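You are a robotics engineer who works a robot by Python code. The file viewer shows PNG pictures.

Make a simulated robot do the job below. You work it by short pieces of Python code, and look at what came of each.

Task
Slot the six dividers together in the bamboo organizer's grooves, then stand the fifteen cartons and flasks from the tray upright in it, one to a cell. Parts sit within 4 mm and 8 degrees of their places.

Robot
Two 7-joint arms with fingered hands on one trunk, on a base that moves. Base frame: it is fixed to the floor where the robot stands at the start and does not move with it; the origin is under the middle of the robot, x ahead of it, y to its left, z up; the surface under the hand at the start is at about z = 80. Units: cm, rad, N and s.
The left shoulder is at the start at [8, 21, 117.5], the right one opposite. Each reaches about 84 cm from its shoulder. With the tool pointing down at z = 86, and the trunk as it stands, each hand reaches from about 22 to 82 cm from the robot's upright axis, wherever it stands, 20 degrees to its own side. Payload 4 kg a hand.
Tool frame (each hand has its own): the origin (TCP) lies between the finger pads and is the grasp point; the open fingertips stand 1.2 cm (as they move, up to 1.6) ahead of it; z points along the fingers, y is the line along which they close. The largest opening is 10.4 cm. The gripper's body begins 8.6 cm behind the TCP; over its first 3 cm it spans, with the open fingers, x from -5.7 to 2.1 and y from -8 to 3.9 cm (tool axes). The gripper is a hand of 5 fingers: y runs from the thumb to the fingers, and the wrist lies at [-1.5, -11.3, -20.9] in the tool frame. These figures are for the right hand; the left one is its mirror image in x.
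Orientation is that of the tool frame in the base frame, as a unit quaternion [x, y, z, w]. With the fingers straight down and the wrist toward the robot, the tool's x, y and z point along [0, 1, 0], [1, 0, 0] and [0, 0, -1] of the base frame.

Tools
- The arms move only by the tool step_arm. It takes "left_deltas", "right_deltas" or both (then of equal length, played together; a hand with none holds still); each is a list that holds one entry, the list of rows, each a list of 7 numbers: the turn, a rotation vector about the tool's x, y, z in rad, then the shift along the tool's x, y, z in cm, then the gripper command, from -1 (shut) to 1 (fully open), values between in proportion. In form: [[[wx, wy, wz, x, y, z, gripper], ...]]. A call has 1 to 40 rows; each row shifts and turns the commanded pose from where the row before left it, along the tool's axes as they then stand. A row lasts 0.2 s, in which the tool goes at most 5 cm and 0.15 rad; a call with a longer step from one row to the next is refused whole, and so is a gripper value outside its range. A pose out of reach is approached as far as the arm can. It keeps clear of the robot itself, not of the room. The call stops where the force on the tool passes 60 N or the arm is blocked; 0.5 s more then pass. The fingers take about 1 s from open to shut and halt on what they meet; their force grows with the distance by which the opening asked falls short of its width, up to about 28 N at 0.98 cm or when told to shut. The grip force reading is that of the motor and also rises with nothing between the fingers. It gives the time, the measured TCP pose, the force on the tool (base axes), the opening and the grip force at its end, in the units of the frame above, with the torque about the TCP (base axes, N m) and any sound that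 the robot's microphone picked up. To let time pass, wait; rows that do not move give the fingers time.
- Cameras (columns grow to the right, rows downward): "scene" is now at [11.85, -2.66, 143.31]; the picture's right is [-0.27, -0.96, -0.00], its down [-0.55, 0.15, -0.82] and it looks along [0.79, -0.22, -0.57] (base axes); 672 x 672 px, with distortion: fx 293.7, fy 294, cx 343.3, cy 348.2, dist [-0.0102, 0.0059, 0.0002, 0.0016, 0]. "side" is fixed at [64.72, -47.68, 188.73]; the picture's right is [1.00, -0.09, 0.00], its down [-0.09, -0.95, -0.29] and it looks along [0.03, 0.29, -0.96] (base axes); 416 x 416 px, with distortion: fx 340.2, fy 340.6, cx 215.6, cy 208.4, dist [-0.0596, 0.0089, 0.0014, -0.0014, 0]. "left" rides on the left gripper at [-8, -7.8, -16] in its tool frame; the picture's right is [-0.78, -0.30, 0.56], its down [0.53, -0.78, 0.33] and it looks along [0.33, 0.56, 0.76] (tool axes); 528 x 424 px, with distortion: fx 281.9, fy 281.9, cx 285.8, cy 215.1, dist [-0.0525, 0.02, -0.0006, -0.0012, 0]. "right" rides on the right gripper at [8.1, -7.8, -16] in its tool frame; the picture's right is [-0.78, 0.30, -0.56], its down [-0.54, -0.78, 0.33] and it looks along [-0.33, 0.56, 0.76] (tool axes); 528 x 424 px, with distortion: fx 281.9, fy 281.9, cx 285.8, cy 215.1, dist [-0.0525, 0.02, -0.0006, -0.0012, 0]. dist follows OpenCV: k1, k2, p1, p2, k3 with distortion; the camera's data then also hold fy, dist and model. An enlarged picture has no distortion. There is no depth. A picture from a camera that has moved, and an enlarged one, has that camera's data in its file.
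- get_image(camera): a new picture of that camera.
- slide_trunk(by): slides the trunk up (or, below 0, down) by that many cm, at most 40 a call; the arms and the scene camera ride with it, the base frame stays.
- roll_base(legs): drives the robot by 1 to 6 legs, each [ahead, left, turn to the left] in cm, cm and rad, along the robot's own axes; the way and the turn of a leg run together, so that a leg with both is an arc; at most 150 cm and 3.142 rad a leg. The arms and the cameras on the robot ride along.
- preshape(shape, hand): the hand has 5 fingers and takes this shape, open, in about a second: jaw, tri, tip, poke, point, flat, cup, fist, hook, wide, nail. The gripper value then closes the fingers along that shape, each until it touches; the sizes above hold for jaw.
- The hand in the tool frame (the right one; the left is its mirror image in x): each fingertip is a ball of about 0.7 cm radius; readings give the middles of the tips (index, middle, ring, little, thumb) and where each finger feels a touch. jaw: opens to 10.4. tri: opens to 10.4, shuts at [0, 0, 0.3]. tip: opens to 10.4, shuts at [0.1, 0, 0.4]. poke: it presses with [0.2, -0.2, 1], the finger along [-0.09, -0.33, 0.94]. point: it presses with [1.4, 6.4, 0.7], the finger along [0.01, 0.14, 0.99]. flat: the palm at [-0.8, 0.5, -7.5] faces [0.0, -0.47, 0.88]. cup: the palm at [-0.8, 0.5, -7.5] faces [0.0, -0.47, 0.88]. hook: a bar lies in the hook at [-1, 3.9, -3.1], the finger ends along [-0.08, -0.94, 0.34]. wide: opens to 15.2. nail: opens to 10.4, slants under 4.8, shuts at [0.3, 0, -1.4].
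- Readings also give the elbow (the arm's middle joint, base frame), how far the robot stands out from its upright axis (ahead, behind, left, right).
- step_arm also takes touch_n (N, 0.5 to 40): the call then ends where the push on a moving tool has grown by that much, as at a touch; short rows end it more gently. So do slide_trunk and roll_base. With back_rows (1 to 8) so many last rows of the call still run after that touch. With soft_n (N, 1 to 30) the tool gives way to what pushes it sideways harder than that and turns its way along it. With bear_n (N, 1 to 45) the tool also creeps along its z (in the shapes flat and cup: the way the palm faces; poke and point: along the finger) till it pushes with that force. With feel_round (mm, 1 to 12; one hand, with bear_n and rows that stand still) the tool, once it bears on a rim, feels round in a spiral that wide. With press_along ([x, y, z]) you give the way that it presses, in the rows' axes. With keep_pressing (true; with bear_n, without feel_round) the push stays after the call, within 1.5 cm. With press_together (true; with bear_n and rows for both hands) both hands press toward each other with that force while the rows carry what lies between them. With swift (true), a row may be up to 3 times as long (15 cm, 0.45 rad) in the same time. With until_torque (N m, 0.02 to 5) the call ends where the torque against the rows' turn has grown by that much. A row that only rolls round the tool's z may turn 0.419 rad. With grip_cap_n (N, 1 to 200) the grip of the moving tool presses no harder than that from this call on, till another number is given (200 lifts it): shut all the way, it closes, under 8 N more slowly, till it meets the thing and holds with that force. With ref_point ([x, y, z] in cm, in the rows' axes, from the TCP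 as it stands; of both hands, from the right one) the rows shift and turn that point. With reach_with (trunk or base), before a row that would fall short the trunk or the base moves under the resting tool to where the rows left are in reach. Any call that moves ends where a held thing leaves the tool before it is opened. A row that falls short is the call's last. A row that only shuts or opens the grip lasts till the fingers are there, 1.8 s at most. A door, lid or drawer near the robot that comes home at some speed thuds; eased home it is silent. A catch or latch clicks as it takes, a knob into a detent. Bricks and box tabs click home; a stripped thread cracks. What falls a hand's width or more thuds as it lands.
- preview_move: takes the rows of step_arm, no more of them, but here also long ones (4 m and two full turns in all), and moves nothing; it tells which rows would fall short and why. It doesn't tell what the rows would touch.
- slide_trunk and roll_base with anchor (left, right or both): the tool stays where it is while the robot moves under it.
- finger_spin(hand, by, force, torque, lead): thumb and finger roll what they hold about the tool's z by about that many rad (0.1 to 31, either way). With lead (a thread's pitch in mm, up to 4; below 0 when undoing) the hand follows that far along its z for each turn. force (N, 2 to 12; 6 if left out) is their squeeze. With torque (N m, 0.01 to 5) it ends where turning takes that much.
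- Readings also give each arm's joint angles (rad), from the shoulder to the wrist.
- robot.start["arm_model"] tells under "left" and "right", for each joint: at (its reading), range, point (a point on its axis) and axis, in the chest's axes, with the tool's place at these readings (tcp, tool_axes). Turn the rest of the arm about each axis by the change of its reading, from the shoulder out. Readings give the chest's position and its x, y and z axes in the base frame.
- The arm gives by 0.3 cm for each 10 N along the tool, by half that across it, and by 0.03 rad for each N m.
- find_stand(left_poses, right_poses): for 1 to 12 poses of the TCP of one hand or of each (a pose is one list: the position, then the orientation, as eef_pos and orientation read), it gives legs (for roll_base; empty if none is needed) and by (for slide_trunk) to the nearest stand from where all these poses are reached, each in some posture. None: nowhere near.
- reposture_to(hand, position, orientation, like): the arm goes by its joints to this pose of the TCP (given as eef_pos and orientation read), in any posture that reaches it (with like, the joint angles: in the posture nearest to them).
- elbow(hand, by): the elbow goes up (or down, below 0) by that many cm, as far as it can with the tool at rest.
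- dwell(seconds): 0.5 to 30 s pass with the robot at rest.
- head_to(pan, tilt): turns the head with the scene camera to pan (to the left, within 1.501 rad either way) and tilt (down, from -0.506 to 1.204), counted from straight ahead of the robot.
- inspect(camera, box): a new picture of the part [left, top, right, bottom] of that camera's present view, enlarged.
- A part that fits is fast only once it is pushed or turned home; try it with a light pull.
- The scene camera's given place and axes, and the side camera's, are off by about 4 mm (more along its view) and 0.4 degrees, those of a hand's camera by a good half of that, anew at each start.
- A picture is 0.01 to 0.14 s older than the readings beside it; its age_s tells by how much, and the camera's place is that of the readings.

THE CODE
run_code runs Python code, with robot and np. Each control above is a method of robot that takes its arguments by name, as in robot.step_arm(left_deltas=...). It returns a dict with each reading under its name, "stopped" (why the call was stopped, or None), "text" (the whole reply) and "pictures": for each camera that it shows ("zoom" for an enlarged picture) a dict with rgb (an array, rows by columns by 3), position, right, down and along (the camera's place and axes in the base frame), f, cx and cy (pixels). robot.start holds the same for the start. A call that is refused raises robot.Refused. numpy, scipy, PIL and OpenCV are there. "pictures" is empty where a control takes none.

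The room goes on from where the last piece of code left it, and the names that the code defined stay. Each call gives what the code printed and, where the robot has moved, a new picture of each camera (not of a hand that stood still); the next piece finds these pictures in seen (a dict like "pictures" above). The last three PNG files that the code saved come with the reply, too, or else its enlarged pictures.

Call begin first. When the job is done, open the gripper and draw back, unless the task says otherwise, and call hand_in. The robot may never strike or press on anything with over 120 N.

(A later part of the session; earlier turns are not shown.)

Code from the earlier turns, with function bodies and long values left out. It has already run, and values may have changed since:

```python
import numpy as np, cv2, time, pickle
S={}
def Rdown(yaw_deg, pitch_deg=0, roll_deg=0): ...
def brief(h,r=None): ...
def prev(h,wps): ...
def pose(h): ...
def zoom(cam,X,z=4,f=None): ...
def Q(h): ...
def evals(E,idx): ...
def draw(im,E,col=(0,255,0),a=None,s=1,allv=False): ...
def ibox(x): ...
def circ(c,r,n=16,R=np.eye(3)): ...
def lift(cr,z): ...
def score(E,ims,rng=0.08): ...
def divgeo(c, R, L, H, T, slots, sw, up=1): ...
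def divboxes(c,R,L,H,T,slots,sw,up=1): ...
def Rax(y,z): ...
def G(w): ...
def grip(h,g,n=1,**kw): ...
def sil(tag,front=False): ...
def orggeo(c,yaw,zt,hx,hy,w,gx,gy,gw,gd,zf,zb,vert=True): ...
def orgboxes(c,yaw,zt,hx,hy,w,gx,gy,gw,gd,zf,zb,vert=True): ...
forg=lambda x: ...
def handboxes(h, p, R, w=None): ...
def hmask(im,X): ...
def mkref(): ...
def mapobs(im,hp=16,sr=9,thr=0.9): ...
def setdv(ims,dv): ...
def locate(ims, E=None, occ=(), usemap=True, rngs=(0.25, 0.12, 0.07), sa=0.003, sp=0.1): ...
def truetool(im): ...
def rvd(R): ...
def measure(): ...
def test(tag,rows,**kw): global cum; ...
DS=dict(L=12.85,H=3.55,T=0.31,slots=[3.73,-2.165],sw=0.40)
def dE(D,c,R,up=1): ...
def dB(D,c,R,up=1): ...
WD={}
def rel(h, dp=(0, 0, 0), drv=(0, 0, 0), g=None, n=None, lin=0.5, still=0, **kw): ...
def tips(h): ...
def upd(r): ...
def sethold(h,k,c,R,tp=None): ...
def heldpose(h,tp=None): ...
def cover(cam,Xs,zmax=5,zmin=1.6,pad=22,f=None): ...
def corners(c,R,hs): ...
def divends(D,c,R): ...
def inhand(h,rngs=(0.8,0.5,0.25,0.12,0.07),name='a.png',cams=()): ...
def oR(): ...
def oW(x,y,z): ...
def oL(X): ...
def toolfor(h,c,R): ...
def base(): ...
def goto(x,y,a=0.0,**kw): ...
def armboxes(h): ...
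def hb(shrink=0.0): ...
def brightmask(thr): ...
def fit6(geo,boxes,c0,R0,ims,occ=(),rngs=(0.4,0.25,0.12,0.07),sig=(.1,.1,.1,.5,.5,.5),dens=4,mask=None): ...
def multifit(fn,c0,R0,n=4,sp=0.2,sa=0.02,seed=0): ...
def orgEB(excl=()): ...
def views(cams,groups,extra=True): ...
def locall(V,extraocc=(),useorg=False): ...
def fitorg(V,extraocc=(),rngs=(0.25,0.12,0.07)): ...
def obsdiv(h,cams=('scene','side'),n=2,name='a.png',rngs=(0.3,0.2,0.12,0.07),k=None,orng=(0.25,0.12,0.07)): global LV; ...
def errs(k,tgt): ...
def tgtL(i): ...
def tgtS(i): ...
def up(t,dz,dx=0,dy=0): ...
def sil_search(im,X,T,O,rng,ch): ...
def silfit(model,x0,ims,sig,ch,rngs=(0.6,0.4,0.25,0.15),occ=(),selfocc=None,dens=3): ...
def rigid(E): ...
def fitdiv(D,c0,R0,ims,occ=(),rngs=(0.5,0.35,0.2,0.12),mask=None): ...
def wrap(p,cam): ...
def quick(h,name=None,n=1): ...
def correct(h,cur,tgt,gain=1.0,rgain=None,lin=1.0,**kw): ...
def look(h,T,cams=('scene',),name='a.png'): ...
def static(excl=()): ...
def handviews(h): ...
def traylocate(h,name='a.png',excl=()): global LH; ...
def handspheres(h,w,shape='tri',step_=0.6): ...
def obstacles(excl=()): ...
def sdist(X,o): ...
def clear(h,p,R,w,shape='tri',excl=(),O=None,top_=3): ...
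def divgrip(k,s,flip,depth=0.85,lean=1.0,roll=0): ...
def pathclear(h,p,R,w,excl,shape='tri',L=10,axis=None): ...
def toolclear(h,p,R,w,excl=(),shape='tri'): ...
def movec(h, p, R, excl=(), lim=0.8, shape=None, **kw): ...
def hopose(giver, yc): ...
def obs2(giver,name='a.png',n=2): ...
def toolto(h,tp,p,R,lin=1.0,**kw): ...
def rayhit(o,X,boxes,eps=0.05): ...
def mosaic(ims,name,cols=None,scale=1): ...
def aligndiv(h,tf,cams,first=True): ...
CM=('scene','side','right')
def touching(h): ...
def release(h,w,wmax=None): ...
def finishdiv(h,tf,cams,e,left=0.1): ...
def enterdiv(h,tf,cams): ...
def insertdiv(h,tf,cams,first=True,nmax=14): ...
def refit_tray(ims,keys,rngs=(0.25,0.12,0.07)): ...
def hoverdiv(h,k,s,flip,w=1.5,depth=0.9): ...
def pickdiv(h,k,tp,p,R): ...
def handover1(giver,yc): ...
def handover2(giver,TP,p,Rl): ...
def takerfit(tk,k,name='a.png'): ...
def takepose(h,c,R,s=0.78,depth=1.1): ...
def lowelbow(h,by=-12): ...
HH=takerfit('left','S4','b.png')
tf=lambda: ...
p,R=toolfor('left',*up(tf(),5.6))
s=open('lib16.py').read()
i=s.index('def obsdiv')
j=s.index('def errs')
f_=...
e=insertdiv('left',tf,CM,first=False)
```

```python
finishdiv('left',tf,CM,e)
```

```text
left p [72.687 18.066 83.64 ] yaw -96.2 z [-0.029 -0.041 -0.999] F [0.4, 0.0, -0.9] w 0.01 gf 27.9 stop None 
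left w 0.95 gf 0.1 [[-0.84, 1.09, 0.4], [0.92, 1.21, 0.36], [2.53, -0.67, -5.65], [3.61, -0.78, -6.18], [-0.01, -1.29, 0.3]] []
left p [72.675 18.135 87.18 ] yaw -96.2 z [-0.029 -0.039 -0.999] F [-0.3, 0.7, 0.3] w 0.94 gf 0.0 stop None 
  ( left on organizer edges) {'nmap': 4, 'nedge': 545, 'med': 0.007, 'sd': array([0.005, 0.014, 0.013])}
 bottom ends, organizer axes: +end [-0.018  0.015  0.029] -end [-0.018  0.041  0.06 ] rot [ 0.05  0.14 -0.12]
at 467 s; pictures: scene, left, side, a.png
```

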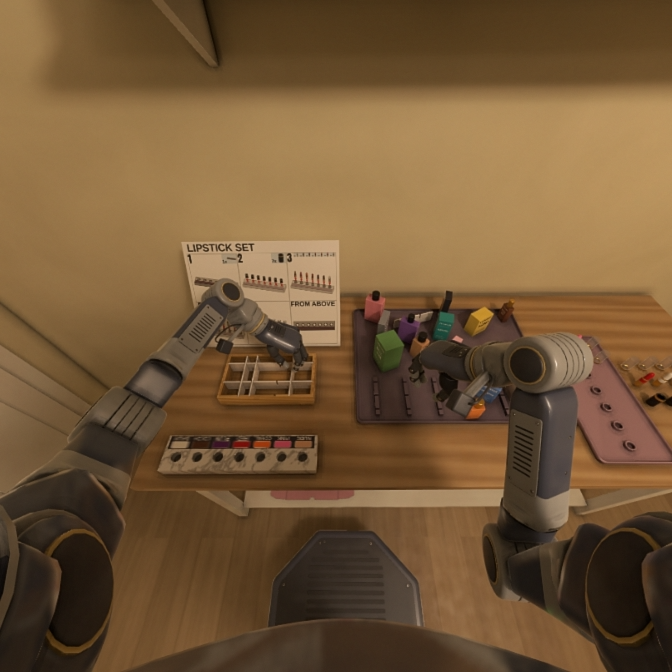

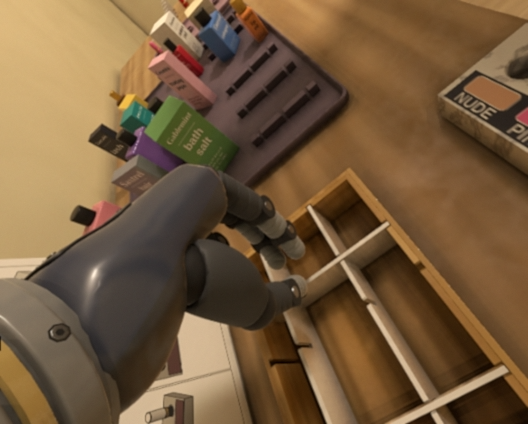

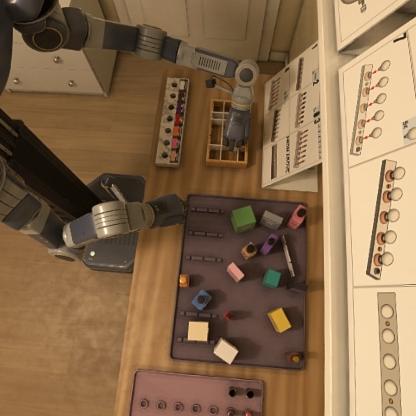

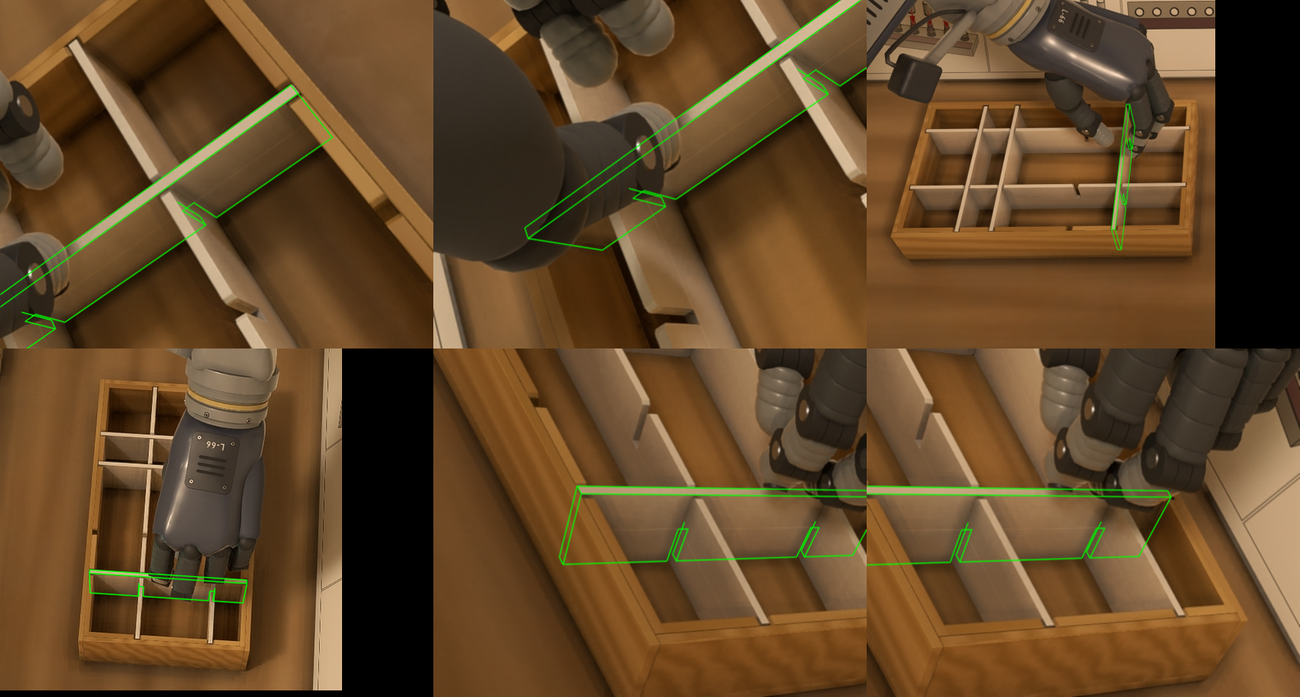

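```python
import inspect as _ins, os
print(os.getcwd(), sorted(os.listdir('.'))[:80])
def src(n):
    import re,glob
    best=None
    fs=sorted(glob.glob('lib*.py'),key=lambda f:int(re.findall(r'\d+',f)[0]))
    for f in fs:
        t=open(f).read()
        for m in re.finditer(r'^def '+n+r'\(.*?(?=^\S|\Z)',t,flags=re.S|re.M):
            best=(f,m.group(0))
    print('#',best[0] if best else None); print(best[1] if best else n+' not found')
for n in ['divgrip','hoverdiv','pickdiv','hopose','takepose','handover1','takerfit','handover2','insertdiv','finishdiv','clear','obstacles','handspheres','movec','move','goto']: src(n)
```

```text
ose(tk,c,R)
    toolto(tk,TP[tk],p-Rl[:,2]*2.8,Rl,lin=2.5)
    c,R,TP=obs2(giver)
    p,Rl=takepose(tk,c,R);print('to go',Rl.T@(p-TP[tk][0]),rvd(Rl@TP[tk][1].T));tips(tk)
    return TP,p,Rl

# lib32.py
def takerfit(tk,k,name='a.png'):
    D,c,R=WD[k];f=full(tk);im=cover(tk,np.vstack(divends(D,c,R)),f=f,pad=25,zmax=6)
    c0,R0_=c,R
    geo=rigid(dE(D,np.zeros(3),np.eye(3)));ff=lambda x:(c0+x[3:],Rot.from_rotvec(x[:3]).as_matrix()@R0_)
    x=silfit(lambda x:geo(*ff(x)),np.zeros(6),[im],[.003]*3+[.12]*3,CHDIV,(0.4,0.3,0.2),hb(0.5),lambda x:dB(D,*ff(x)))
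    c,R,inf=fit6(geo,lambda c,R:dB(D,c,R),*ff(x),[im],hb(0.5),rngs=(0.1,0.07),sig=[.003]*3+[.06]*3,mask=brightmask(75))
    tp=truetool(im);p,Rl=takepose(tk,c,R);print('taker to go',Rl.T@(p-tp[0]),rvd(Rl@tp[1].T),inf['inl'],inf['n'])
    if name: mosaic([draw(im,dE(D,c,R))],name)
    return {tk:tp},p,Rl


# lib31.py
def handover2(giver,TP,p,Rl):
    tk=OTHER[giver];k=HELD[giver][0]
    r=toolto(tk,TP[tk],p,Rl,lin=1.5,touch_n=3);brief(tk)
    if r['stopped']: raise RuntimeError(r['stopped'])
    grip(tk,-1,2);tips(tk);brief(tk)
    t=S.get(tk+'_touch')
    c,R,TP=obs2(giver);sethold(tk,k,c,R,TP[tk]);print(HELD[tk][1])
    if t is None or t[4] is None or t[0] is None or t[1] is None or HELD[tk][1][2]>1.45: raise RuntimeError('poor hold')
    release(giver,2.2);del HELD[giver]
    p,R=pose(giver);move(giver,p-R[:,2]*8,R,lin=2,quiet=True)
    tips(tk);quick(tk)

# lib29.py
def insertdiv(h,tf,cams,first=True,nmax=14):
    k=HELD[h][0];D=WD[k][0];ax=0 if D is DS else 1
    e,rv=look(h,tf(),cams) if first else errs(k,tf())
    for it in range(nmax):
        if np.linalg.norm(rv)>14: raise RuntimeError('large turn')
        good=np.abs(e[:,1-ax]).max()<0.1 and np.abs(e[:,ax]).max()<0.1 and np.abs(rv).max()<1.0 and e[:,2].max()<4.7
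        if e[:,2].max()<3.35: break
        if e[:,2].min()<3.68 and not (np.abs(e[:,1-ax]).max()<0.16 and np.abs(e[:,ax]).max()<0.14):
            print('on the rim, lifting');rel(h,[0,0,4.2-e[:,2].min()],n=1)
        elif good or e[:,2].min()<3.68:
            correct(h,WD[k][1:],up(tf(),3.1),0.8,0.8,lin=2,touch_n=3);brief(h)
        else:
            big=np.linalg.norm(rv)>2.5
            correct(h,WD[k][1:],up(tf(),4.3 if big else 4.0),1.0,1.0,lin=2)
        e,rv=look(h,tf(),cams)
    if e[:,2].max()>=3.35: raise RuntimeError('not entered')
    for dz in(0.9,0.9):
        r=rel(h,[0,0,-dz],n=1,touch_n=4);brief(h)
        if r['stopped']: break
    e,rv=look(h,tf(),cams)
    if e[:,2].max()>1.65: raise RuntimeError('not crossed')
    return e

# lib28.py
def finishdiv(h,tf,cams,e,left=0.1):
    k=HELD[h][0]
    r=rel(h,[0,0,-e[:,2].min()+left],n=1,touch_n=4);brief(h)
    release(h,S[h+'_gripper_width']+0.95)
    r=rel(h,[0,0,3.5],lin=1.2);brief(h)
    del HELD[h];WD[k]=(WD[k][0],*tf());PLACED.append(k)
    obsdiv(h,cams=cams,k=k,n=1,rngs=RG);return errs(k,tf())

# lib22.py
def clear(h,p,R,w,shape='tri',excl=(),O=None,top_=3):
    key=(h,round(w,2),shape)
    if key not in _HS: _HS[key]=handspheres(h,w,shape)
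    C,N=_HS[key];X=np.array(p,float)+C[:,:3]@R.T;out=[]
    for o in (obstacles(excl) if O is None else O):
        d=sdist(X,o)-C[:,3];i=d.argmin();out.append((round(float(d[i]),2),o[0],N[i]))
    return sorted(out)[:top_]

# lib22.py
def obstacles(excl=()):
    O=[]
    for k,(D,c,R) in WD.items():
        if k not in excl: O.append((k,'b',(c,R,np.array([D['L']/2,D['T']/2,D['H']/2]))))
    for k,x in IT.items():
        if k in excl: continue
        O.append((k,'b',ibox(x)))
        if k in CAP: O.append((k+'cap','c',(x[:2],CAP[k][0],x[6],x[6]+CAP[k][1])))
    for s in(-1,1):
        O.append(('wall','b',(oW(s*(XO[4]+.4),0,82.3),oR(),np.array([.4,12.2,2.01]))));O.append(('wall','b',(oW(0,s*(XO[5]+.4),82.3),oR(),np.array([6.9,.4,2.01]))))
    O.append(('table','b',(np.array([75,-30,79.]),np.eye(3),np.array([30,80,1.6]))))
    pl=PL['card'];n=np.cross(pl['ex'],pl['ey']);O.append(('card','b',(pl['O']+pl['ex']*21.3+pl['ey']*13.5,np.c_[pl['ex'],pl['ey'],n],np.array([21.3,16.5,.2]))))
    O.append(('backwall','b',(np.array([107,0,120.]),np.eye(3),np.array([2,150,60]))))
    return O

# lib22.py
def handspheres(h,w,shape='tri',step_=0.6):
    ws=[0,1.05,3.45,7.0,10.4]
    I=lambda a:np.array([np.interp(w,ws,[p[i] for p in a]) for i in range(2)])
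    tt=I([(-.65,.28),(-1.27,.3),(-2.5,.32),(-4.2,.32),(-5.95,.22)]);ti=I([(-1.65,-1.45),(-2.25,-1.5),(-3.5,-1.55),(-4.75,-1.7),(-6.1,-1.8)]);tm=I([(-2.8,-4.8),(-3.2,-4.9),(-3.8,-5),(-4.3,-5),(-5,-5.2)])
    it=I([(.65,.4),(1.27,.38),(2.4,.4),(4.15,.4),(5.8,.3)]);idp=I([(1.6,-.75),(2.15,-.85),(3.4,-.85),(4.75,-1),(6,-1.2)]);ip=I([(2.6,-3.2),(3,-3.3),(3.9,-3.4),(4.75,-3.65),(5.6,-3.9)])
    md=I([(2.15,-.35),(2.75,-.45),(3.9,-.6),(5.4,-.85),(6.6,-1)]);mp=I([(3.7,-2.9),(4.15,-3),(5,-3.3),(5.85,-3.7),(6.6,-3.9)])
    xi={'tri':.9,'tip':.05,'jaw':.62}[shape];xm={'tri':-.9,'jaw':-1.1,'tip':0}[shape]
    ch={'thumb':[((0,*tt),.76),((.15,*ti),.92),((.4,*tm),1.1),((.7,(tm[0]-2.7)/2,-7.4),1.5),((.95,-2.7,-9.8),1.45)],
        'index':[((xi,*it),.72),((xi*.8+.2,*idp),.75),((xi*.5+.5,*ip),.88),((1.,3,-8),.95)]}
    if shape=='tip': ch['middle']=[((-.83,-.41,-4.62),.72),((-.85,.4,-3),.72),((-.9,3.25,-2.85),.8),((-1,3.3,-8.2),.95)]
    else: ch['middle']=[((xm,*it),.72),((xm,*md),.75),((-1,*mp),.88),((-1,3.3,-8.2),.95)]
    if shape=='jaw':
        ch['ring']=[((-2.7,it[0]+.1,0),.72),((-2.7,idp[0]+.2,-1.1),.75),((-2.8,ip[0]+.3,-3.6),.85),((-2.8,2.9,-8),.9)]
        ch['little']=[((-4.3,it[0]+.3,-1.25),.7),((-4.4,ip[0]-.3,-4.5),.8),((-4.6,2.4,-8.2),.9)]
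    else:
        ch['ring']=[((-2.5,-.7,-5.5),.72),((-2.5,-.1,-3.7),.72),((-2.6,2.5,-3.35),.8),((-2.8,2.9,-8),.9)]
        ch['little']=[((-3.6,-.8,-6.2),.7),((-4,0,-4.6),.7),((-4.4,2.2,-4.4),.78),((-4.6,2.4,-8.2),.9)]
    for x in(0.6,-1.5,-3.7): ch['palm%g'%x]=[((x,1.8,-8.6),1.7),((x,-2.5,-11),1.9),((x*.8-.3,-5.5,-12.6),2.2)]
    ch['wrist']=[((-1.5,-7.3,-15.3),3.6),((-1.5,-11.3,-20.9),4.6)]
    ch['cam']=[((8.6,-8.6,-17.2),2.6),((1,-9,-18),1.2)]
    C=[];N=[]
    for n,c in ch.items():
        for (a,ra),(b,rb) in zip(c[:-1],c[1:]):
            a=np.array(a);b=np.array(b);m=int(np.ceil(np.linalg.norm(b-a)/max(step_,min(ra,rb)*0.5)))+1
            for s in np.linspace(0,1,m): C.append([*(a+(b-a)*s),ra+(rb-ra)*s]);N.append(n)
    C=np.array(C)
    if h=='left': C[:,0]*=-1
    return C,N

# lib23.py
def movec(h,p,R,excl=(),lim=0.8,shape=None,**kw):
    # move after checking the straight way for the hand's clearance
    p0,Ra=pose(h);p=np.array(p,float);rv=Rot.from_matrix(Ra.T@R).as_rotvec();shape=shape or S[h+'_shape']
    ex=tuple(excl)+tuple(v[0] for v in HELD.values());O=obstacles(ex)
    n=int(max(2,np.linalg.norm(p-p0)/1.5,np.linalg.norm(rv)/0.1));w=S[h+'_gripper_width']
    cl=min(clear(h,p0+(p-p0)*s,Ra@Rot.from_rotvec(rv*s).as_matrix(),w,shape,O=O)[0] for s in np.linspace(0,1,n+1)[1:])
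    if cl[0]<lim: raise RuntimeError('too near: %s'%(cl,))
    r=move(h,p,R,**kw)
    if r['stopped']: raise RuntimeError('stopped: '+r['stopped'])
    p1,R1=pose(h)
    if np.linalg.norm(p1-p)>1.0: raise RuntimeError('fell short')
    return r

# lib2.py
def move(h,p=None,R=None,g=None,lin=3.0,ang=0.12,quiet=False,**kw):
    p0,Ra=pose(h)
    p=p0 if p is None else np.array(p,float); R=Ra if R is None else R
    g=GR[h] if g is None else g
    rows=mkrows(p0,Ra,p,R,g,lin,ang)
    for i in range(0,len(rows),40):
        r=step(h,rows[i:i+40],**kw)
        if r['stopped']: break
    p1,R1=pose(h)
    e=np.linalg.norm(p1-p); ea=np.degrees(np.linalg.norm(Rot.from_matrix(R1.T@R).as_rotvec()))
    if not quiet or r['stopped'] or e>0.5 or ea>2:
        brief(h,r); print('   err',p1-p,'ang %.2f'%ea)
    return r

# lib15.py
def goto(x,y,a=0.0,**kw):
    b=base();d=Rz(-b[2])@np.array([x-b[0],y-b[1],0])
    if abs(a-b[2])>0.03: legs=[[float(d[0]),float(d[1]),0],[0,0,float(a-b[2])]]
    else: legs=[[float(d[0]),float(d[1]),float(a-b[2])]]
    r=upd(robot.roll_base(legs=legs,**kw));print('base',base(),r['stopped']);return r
at 467 s; pictures: none, as the robot has not moved
```

```python
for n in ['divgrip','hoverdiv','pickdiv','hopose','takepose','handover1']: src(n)
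for h in ('left','right'):
  for flip in (0,1):
    for s in (-4.5,-3.5,-2.8,0,4.3,4.8):
        try:
            p,R=divgrip(h,'S2',s,flip=flip) 
            print(h,flip,s,np.round(p,1),np.round(np.degrees(np.arctan2(R[1,1],R[0,1])),0),clear(h,p,R,2.0,'tri',excl=('S2',)))
        except Exception as ex: print(ex);break
```

```text
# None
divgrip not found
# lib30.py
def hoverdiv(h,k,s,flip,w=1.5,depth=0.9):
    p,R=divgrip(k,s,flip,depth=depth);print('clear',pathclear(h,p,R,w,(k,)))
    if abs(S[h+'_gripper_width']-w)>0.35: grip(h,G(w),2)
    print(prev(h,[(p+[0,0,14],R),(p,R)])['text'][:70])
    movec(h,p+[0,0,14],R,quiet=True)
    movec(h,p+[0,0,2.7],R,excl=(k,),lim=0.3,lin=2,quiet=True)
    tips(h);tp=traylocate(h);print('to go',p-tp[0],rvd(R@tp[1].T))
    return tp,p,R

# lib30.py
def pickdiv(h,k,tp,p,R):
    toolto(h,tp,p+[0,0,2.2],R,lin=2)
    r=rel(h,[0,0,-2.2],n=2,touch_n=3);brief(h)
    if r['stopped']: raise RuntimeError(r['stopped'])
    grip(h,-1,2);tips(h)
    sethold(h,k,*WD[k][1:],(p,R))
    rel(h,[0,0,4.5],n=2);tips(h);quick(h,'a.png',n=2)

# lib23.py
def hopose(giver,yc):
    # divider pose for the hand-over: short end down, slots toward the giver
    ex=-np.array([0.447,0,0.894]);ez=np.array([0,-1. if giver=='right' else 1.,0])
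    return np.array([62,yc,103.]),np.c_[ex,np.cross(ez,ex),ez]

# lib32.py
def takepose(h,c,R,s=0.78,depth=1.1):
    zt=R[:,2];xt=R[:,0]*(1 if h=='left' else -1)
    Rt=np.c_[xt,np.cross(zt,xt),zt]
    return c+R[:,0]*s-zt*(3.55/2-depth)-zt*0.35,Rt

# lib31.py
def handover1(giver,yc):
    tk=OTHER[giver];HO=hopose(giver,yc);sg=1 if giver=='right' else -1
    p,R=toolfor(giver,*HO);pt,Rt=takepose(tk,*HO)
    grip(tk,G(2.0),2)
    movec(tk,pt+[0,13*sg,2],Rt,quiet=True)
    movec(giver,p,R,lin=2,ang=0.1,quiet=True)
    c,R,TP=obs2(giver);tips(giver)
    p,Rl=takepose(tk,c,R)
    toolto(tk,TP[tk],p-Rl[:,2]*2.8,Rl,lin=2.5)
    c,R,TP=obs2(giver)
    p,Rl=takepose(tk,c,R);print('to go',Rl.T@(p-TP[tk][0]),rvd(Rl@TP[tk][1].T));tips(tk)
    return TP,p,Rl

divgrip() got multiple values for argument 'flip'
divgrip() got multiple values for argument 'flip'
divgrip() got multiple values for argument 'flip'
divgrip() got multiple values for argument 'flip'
at 467 s; pictures: none, as the robot has not moved
```

```python
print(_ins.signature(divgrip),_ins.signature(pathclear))
print(WD['S2'][1],np.round(WD['S2'][2],3),DS)
for h in ('left','right'):
  for flip in (0,1):
    for s in (-5,-4.5,-3.5,-2.8,0,4.3,4.8,5.3):
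            p,R=divgrip('S2',s,flip,depth=0.9) 
            print(h,flip,s,np.round(p,1),np.round(np.degrees(np.arctan2(R[1,1],R[0,1])),0),clear(h,p,R,1.5,'tri',excl=('S2',)))
```

```text
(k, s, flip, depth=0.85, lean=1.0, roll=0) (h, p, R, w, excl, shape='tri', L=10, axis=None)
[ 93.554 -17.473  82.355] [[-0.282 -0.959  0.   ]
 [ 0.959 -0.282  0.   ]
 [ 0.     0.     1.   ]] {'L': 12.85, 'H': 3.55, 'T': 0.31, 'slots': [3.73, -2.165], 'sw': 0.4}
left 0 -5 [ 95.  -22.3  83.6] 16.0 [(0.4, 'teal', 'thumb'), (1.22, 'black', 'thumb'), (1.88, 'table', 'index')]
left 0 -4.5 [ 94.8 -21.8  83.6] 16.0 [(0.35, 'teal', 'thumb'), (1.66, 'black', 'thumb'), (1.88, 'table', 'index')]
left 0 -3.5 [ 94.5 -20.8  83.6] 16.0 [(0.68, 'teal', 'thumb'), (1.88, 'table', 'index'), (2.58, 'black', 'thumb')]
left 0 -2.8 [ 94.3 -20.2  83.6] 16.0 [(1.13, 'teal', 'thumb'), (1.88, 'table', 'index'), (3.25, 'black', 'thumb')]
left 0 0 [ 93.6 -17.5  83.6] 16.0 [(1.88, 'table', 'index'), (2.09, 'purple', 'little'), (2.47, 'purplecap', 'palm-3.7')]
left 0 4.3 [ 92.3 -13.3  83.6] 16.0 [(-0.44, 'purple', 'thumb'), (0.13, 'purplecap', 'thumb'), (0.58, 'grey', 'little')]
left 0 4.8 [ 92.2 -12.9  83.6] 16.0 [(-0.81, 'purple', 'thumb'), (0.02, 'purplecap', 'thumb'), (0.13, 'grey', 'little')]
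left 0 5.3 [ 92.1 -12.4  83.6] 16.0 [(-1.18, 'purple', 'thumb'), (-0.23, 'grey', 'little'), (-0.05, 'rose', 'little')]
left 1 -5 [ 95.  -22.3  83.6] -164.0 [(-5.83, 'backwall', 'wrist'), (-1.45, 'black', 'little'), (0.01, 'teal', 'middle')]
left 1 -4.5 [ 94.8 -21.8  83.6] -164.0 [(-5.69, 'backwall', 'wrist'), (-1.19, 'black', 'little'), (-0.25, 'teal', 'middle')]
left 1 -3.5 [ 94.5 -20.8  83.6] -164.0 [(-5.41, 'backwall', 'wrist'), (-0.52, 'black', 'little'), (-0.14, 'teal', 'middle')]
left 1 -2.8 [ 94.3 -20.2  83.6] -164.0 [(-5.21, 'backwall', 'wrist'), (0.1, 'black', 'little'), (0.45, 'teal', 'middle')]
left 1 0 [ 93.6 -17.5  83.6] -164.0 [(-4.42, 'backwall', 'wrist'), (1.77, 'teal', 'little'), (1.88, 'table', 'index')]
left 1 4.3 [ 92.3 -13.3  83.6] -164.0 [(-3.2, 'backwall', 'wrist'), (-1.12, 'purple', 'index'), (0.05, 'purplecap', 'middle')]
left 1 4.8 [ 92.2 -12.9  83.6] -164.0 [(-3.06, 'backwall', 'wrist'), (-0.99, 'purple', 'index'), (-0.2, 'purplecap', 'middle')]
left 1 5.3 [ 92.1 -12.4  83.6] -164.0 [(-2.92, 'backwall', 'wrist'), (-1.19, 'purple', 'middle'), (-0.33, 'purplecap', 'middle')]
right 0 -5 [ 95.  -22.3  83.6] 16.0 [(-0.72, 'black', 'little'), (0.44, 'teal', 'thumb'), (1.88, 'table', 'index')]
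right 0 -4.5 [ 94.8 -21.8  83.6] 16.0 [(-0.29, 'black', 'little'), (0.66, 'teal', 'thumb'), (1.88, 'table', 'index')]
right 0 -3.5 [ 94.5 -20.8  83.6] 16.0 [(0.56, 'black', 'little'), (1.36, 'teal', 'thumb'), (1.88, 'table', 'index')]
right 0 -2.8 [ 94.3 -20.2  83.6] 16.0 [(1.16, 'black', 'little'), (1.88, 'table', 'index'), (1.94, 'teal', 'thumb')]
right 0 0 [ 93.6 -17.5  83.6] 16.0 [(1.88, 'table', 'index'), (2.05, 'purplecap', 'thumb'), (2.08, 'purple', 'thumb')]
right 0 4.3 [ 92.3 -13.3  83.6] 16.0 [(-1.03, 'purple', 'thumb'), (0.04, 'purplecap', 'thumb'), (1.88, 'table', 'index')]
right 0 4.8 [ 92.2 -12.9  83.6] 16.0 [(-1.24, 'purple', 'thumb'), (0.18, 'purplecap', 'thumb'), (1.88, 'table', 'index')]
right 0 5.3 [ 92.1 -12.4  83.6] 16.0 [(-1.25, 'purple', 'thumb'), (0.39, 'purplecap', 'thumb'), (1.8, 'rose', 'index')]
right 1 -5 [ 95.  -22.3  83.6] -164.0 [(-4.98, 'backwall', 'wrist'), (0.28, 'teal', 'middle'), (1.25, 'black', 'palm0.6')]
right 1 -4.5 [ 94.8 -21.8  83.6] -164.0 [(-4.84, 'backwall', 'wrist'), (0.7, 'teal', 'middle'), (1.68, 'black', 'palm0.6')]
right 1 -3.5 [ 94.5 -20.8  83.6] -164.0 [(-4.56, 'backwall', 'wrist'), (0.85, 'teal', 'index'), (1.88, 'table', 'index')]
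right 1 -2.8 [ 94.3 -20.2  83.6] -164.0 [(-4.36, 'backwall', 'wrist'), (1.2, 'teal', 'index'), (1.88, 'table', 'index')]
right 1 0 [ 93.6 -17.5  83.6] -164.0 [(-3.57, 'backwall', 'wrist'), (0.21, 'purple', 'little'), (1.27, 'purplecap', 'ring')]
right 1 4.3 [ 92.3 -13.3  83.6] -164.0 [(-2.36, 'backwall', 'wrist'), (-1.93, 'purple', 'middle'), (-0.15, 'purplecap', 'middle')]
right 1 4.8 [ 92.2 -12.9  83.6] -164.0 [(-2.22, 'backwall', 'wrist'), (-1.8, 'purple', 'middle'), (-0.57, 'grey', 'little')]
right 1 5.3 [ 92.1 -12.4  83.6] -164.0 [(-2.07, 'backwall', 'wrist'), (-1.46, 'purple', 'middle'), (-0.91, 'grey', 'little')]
at 467 s; pictures: none, as the robot has not moved
```

```python
rel('left',[0,0,12],lin=3)
movec('left',[62,22,103],Rdown(-20))
brief('left');brief('right');print(S['left_joints'] if 'left_joints' in S else [k for k in S])
goto(21,-38,0)
brief('left');brief('right')
p,R=divgrip('S2',-2.8,0,depth=0.9)
print(prev('left',[(p+[0,0,14],R),(p,R)])['text'][:400])
```

```text
left p [ 62.064  22.052 103.14 ] yaw -19.7 z [ 0.001 -0.007 -1.   ] F [-0.3, -0.4, 0.6] w 0.94 gf 0.3 stop None 
   err [0.064 0.052 0.14 ] ang 0.49
left p [ 62.064  22.052 103.14 ] yaw -19.7 z [ 0.001 -0.007 -1.   ] F [-0.3, -0.4, 0.6] w 0.94 gf 0.3 stop None 
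right p [ 57.931 -11.871 100.88 ] yaw 35.0 z [ 0.004  0.    -1.   ] F [-0.1, -0.5, -1.2] w 2.81 gf 0.0 stop None 
['stopped', 'time_s', 'left_eef_pos', 'left_orientation', 'left_contact_force', 'left_torque', 'left_gripper_width', 'left_grip_force', 'left_shape', 'left_fingertips', 'left_joint angles', 'left_elbow', 'right_eef_pos', 'right_orientation', 'right_contact_force', 'right_torque', 'right_gripper_width', 'right_grip_force', 'right_shape', 'right_fingertips', 'right_joint angles', 'right_elbow', 'trunk travel left (down, up)', 'robot x, y, heading', 'stands out', 'chest position', 'chest axes', 'head pan, tilt', "left joints allow a turn about the tool's z of", 'left_mean force', 'right_mean force', "right joints allow a turn about the tool's z of", 'stopped in row 1 (left hand)', 'right hand out of reach, approached as far as the arm can']
base [ 21.044 -37.688   0.001] None
left p [ 65.024 -19.556 103.11 ] yaw -19.9 z [-0.003 -0.003 -1.   ] F [-0.5, -0.5, 0.0] w 0.94 gf 0.0 stop None 
right p [ 60.954 -53.488 100.92 ] yaw 35.0 z [ 0.004 -0.002 -1.   ] F [0.1, 0.3, 0.3] w 2.81 gf 0.1 stop None 
every row is in reach
left fingertips at the last pose, as now bent (base frame): [[90.6, -37.1, 83.2], [90.5, -35.4, 83.3], [88.4, -34.0, 89.3], [88.2, -32.9, 89.9], [88.1, -36.5, 83.3]]
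at 474 s; pictures: scene, right, left, side
```

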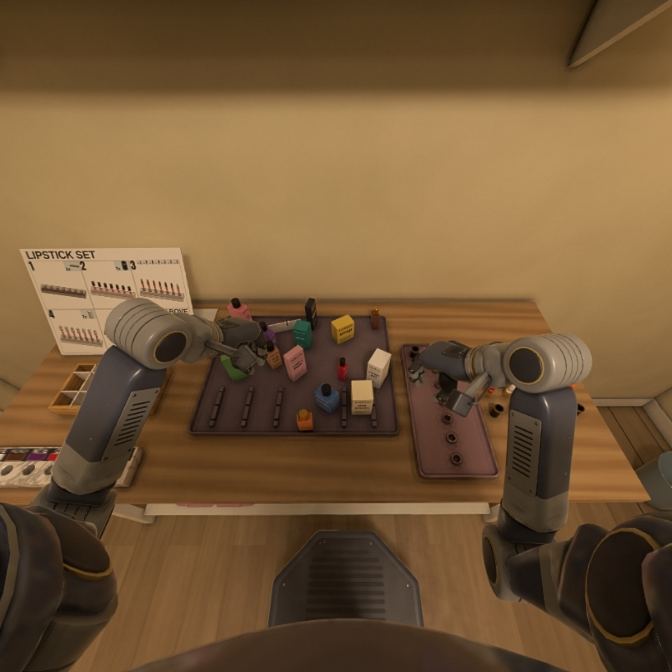

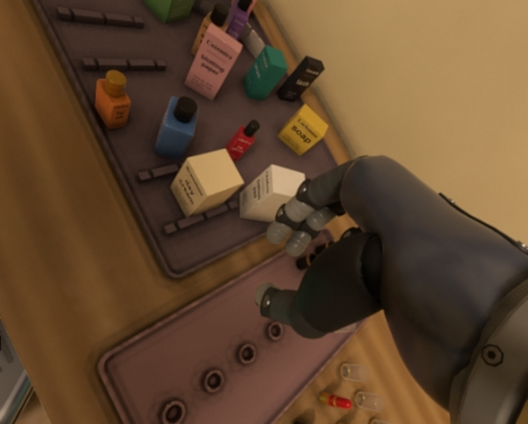

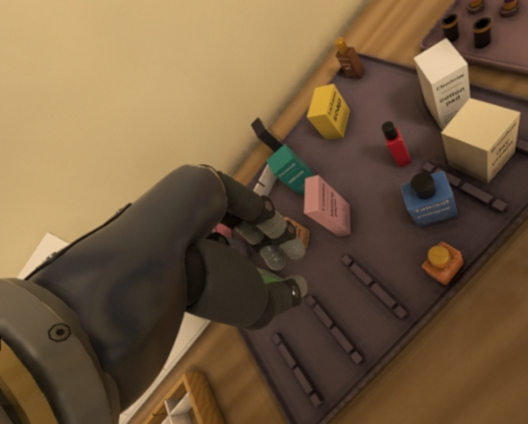

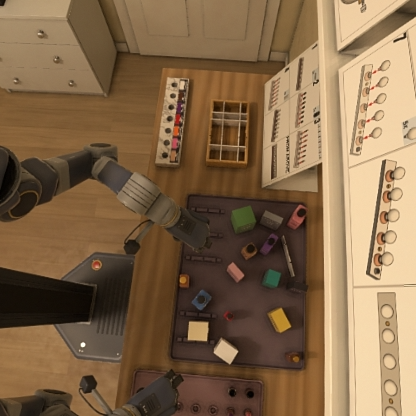

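```python
HV=hoverdiv('left','S2',-2.8,0)
im=cover('left',np.vstack(divends(*WD['S2'])),pad=40,zmax=5)
mosaic([draw(im,dE(*WD['S2'])),draw(zoom('scene',WD['S2'][1],5),dE(*WD['S2'])),draw(zoom('side',WD['S2'][1],5),dE(*WD['S2']))],'a.png')
```

```text
clear (1.13, 'teal', 'thumb')
every row is in reach
left fingertips at the last pose, as now bent (b
left w 1.37 gf 0.1 [[-0.81, 1.41, 0.4], [0.85, 1.46, 0.41], [2.53, -0.67, -5.65], [3.61, -0.78, -6.18], [0.12, -1.5, 0.3]] []
 true tool [ 94.516 -20.111  86.238] yaw 16.37 z [ 0.004  0.002 -1.   ] dv [-0.125  0.1    0.055] {'nmap': 0, 'nedge': 519, 'med': 0.0149, 'sd': array([0.009, 0.006, 0.022])}
to go [-0.172 -0.048 -2.658] [-0.126  0.232  0.027]
at 480 s; pictures: scene, left, side, a.png
```

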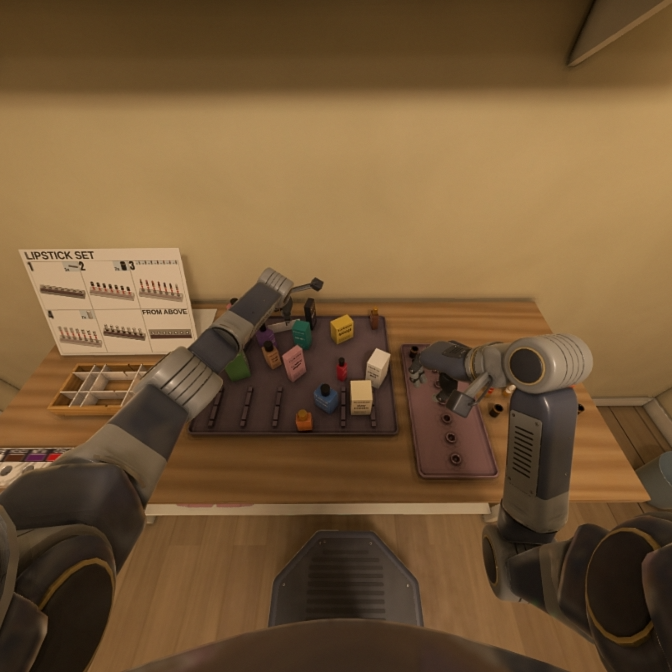

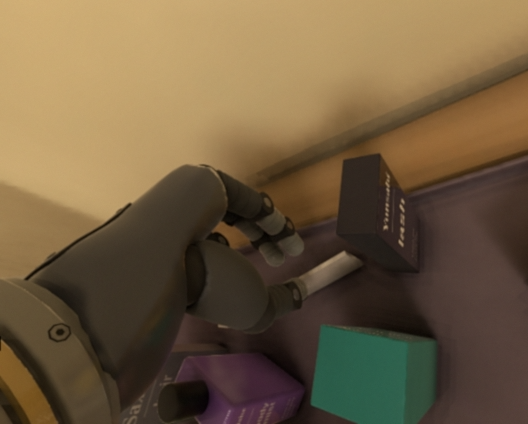

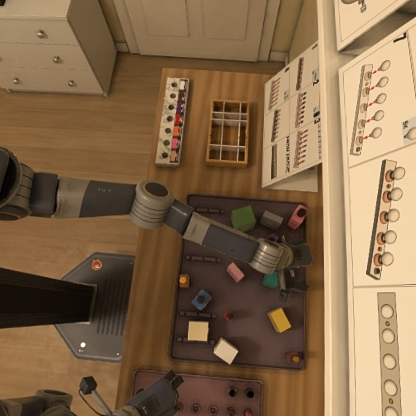

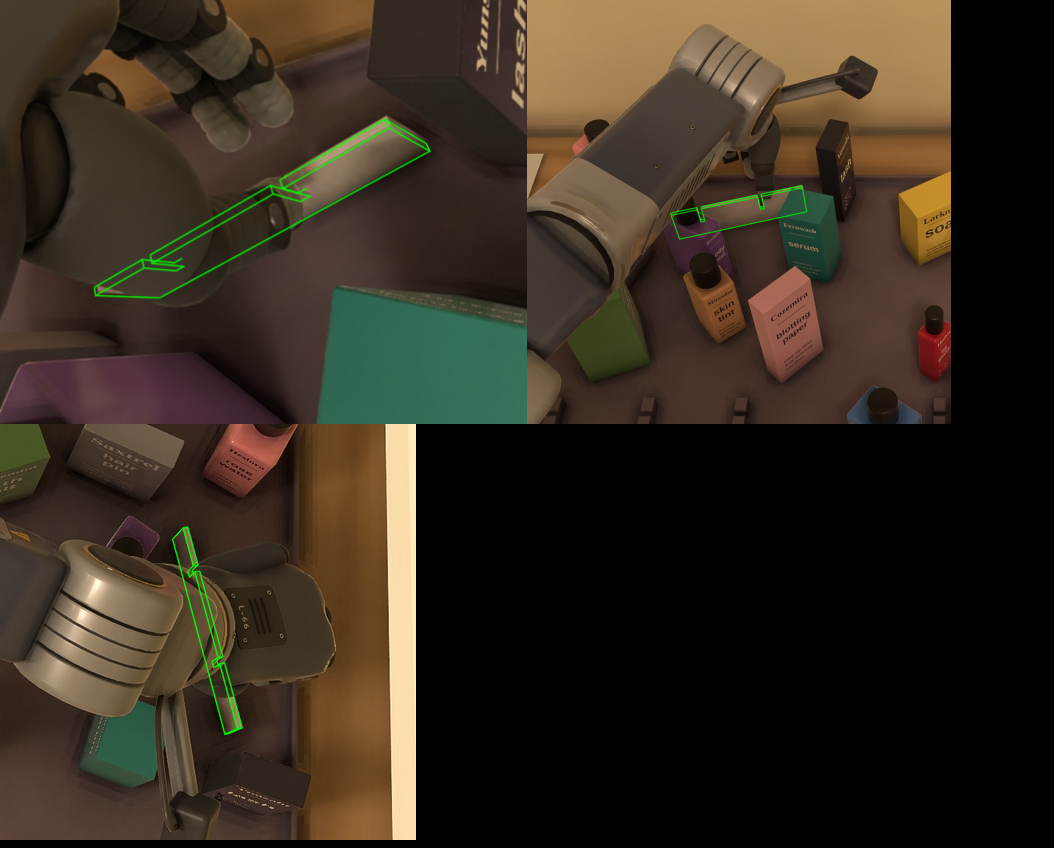

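```python
pickdiv('left','S2',*HV)
```

```text
left p [ 94.32  -20.137  83.56 ] yaw 16.3 z [-0.007 -0.003 -1.   ] F [-0.4, 0.9, -1.4] w 1.37 gf 0.0 stop None 
left w 0.0 gf 27.8 [[-0.65, 0.47, 0.43], [0.74, 0.46, 0.3], [2.55, -0.67, -6.33], [3.6, -0.7, -6.81], [-0.01, -0.74, 0.15]] [('left_touch', [[-0.71, 0.1, 0.41], [0.93, 0.09, 0.25], None, None, [0.02, -0.21, 0.18]])]
left w 0.0 gf 28.0 [[-0.65, 0.47, 0.43], [1.03, 0.49, 0.3], [2.52, -0.49, -6.52], [3.65, -0.62, -7.16], [-0.01, -0.74, 0.15]] [('left_touch', [[-0.74, 0.16, 0.31], [0.94, 0.12, 0.25], None, None, [-0.03, -0.13, 0.17]])]
 in hand c [ 2.959 -0.263  1.125] yaw -1.94 tilt -0.87 lean 8.00 69 70 gf 28.0
at 484 s; pictures: scene, left, side, a.png
```

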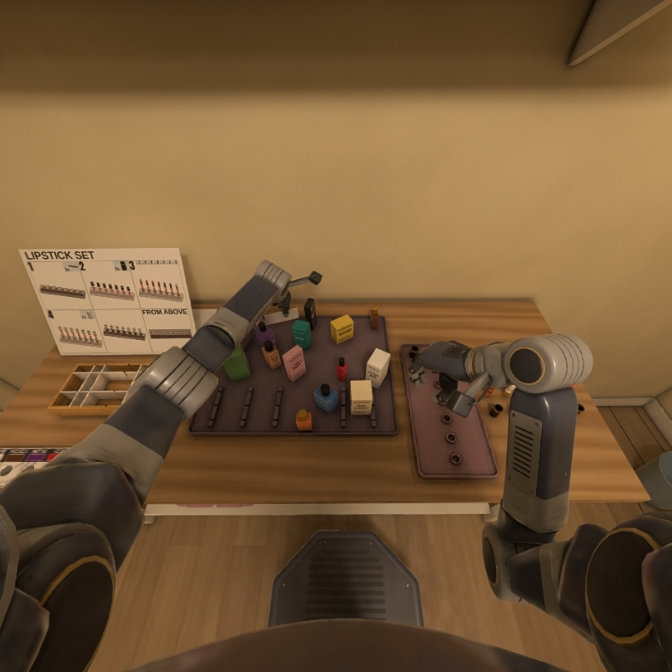

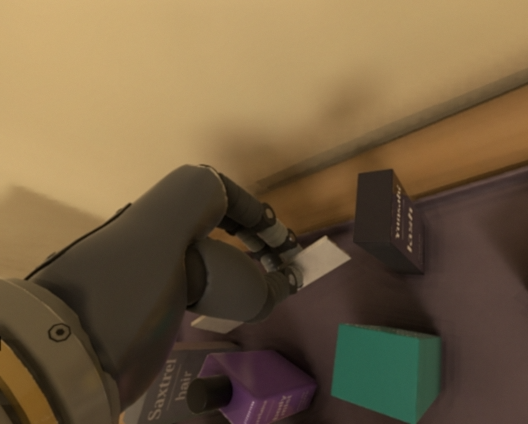

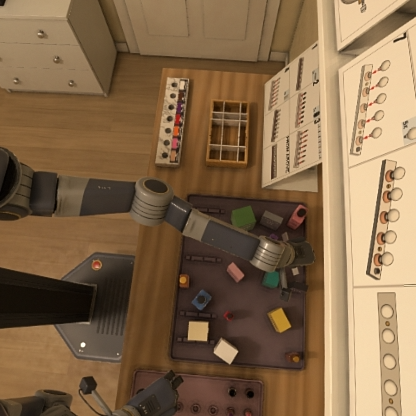

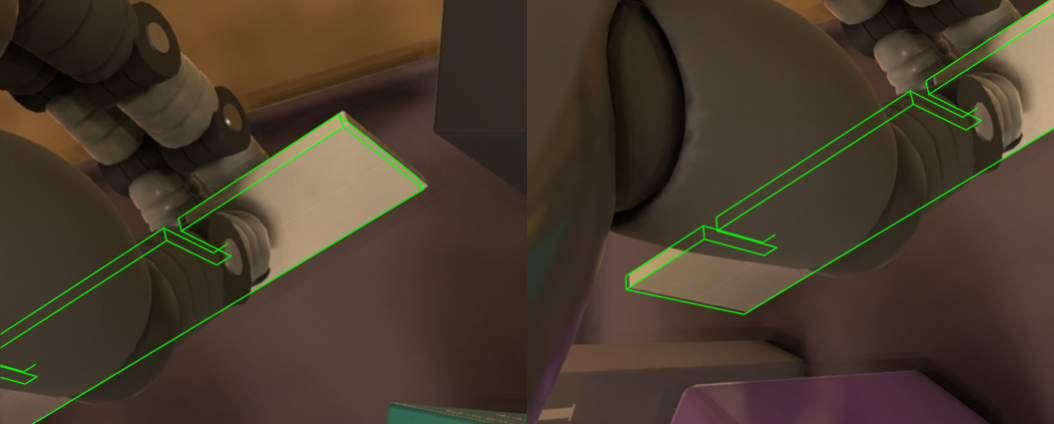

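```python
rel('left',[0,0,13],lin=2.5)
movec('left',[68,-19,104],Rdown(-10),lin=2.5,quiet=True)
quick('left')
goto(18,3.8,0)
tips('left');quick('left')
for yc in (0,3.8,8):
    HO=hopose('left',yc);p,R=toolfor('left',*HO);pt,Rt=takepose('right',*HO)
    print(yc,p,np.round(R,2).tolist(),prev('left',[(p,R)])['text'][:100],prev('right',[(pt+[0,-13,2],Rt),(pt,Rt)])['text'][:100])
```

```text
in hand c [ 2.781 -0.134  1.062] yaw 2.42 tilt 0.37 lean 7.86 77 82 gf 28.0
base [17.86   3.058 -0.002] None
left w 0.02 gf 27.8 [[-0.7, 0.42, 0.27], [1.03, 0.49, 0.3], [2.58, -0.41, -6.44], [3.65, -0.62, -7.16], [0.07, -0.74, 0.18]] [('left_touch', [[-0.71, 0.03, 0.27], [1.0, 0.11, 0.33], None, None, [0.1, -0.22, 0.18]])]
 in hand c [ 2.865 -0.044  1.236] yaw 2.96 tilt 1.58 lean 7.52 101 109 gf 27.8
0 [ 63.328   1.172 105.567] [[-0.5, 0.86, 0.1], [0.02, 0.13, -0.99], [-0.87, -0.49, -0.08]] every row is in reach
left fingertips at the last pose, as now bent (base frame): [[63.2, -10.6, 105 every row is in reach
right fingertips at the last pose, as now bent (base frame): [[62.8, -11.9, 10
3.8 [ 63.328   4.972 105.567] [[-0.5, 0.86, 0.1], [0.02, 0.13, -0.99], [-0.87, -0.49, -0.08]] every row is in reach
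left fingertips at the last pose, as now bent (base frame): [[63.8, -6.8, 105. every row is in reach
right fingertips at the last pose, as now bent (base frame): [[63.4, -8.2, 102
8 [ 63.328   9.172 105.567] [[-0.5, 0.86, 0.1], [0.02, 0.13, -0.99], [-0.87, -0.49, -0.08]] every row is in reach
left fingertips at the last pose, as now bent (base frame): [[64.6, -2.7, 105. every row is in reach
right fingertips at the last pose, as now bent (base frame): [[64.1, -4.0, 102
at 492 s; pictures: scene, right, left, side, 1878_zoom.png, 1881_zoom.png, 1882_zoom.png
```

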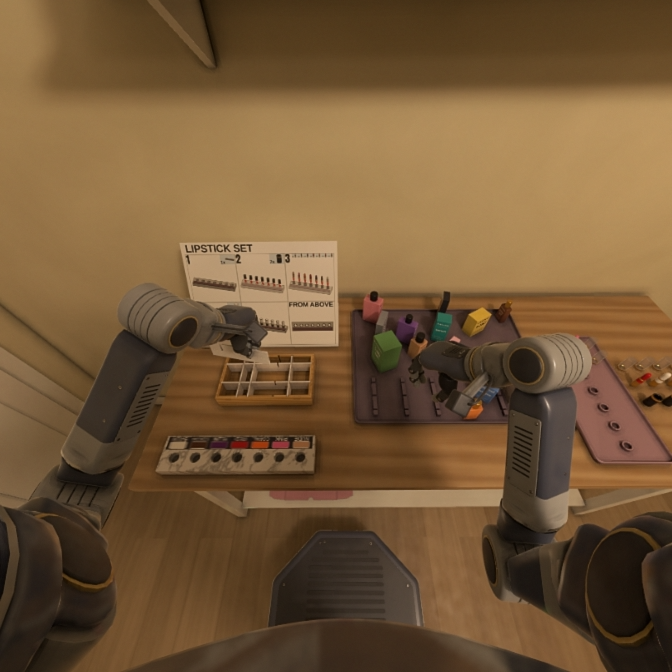

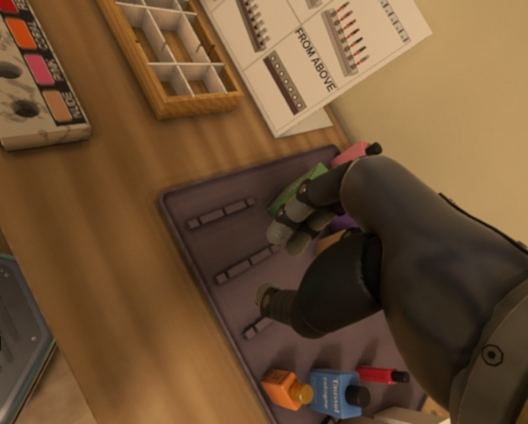

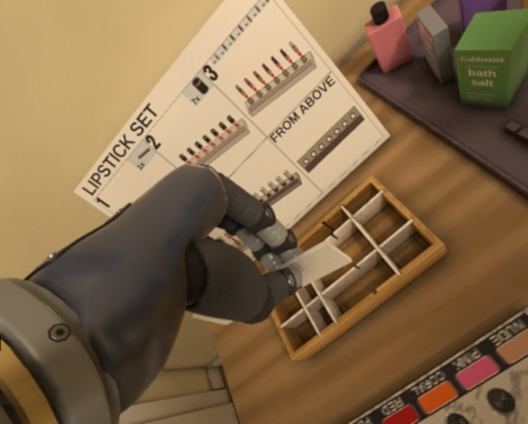

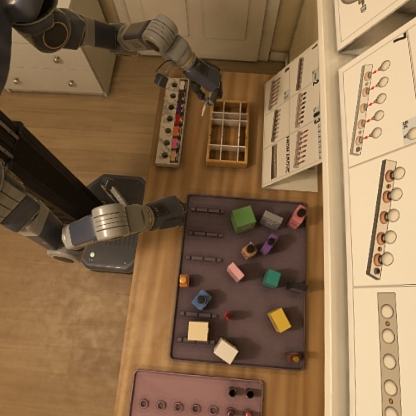

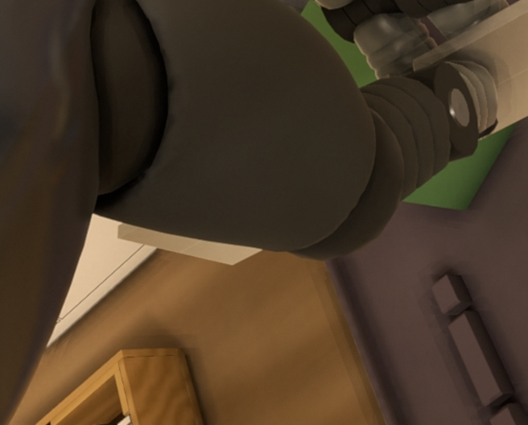

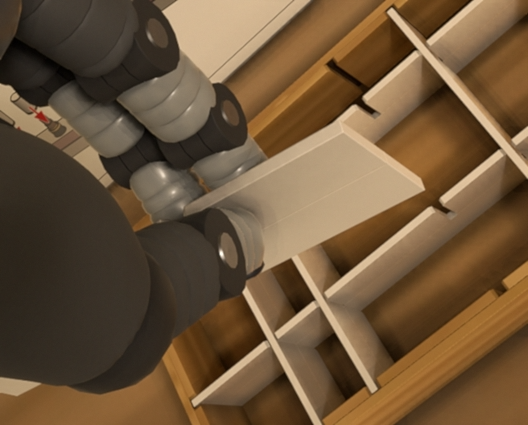

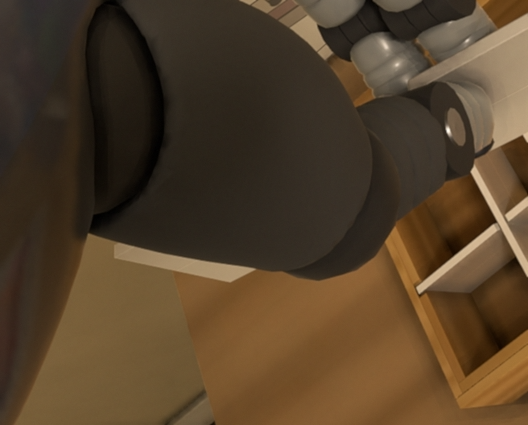

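```python
H1=handover1('left',3.0)
HH=takerfit('right','S2','b.png')
```

```text
in hand c [2.866 0.005 1.32 ] yaw 3.83 tilt 0.81 lean 6.84 345 449
left w 0.0 gf 27.6 [[-0.92, 0.37, 0.35], [1.03, 0.49, 0.3], [2.58, -0.41, -6.44], [3.65, -0.62, -7.16], [0.01, -0.71, 0.16]] [('left_touch', [[-0.91, 0.0, 0.28], [1.01, 0.07, 0.29], None, None, [-0.01, -0.34, 0.28]])]
 in hand c [ 2.839 -0.02   1.306] yaw 3.68 tilt 0.91 lean 6.89 290 361
to go [0.013 0.137 2.845] [-0.165 -0.071 -0.054]
right w 2.0 gf 0.1 [[0.88, 1.67, 0.47], [-0.92, 1.73, 0.43], [-2.49, -0.71, -5.5], [-3.68, -0.81, -6.1], [0.0, -1.8, 0.31]] []
taker to go [0.01  0.146 2.862] [-0.191 -0.155 -0.062] 121 124
at 502 s; pictures: scene, right, left, side, a.png, b.png
```

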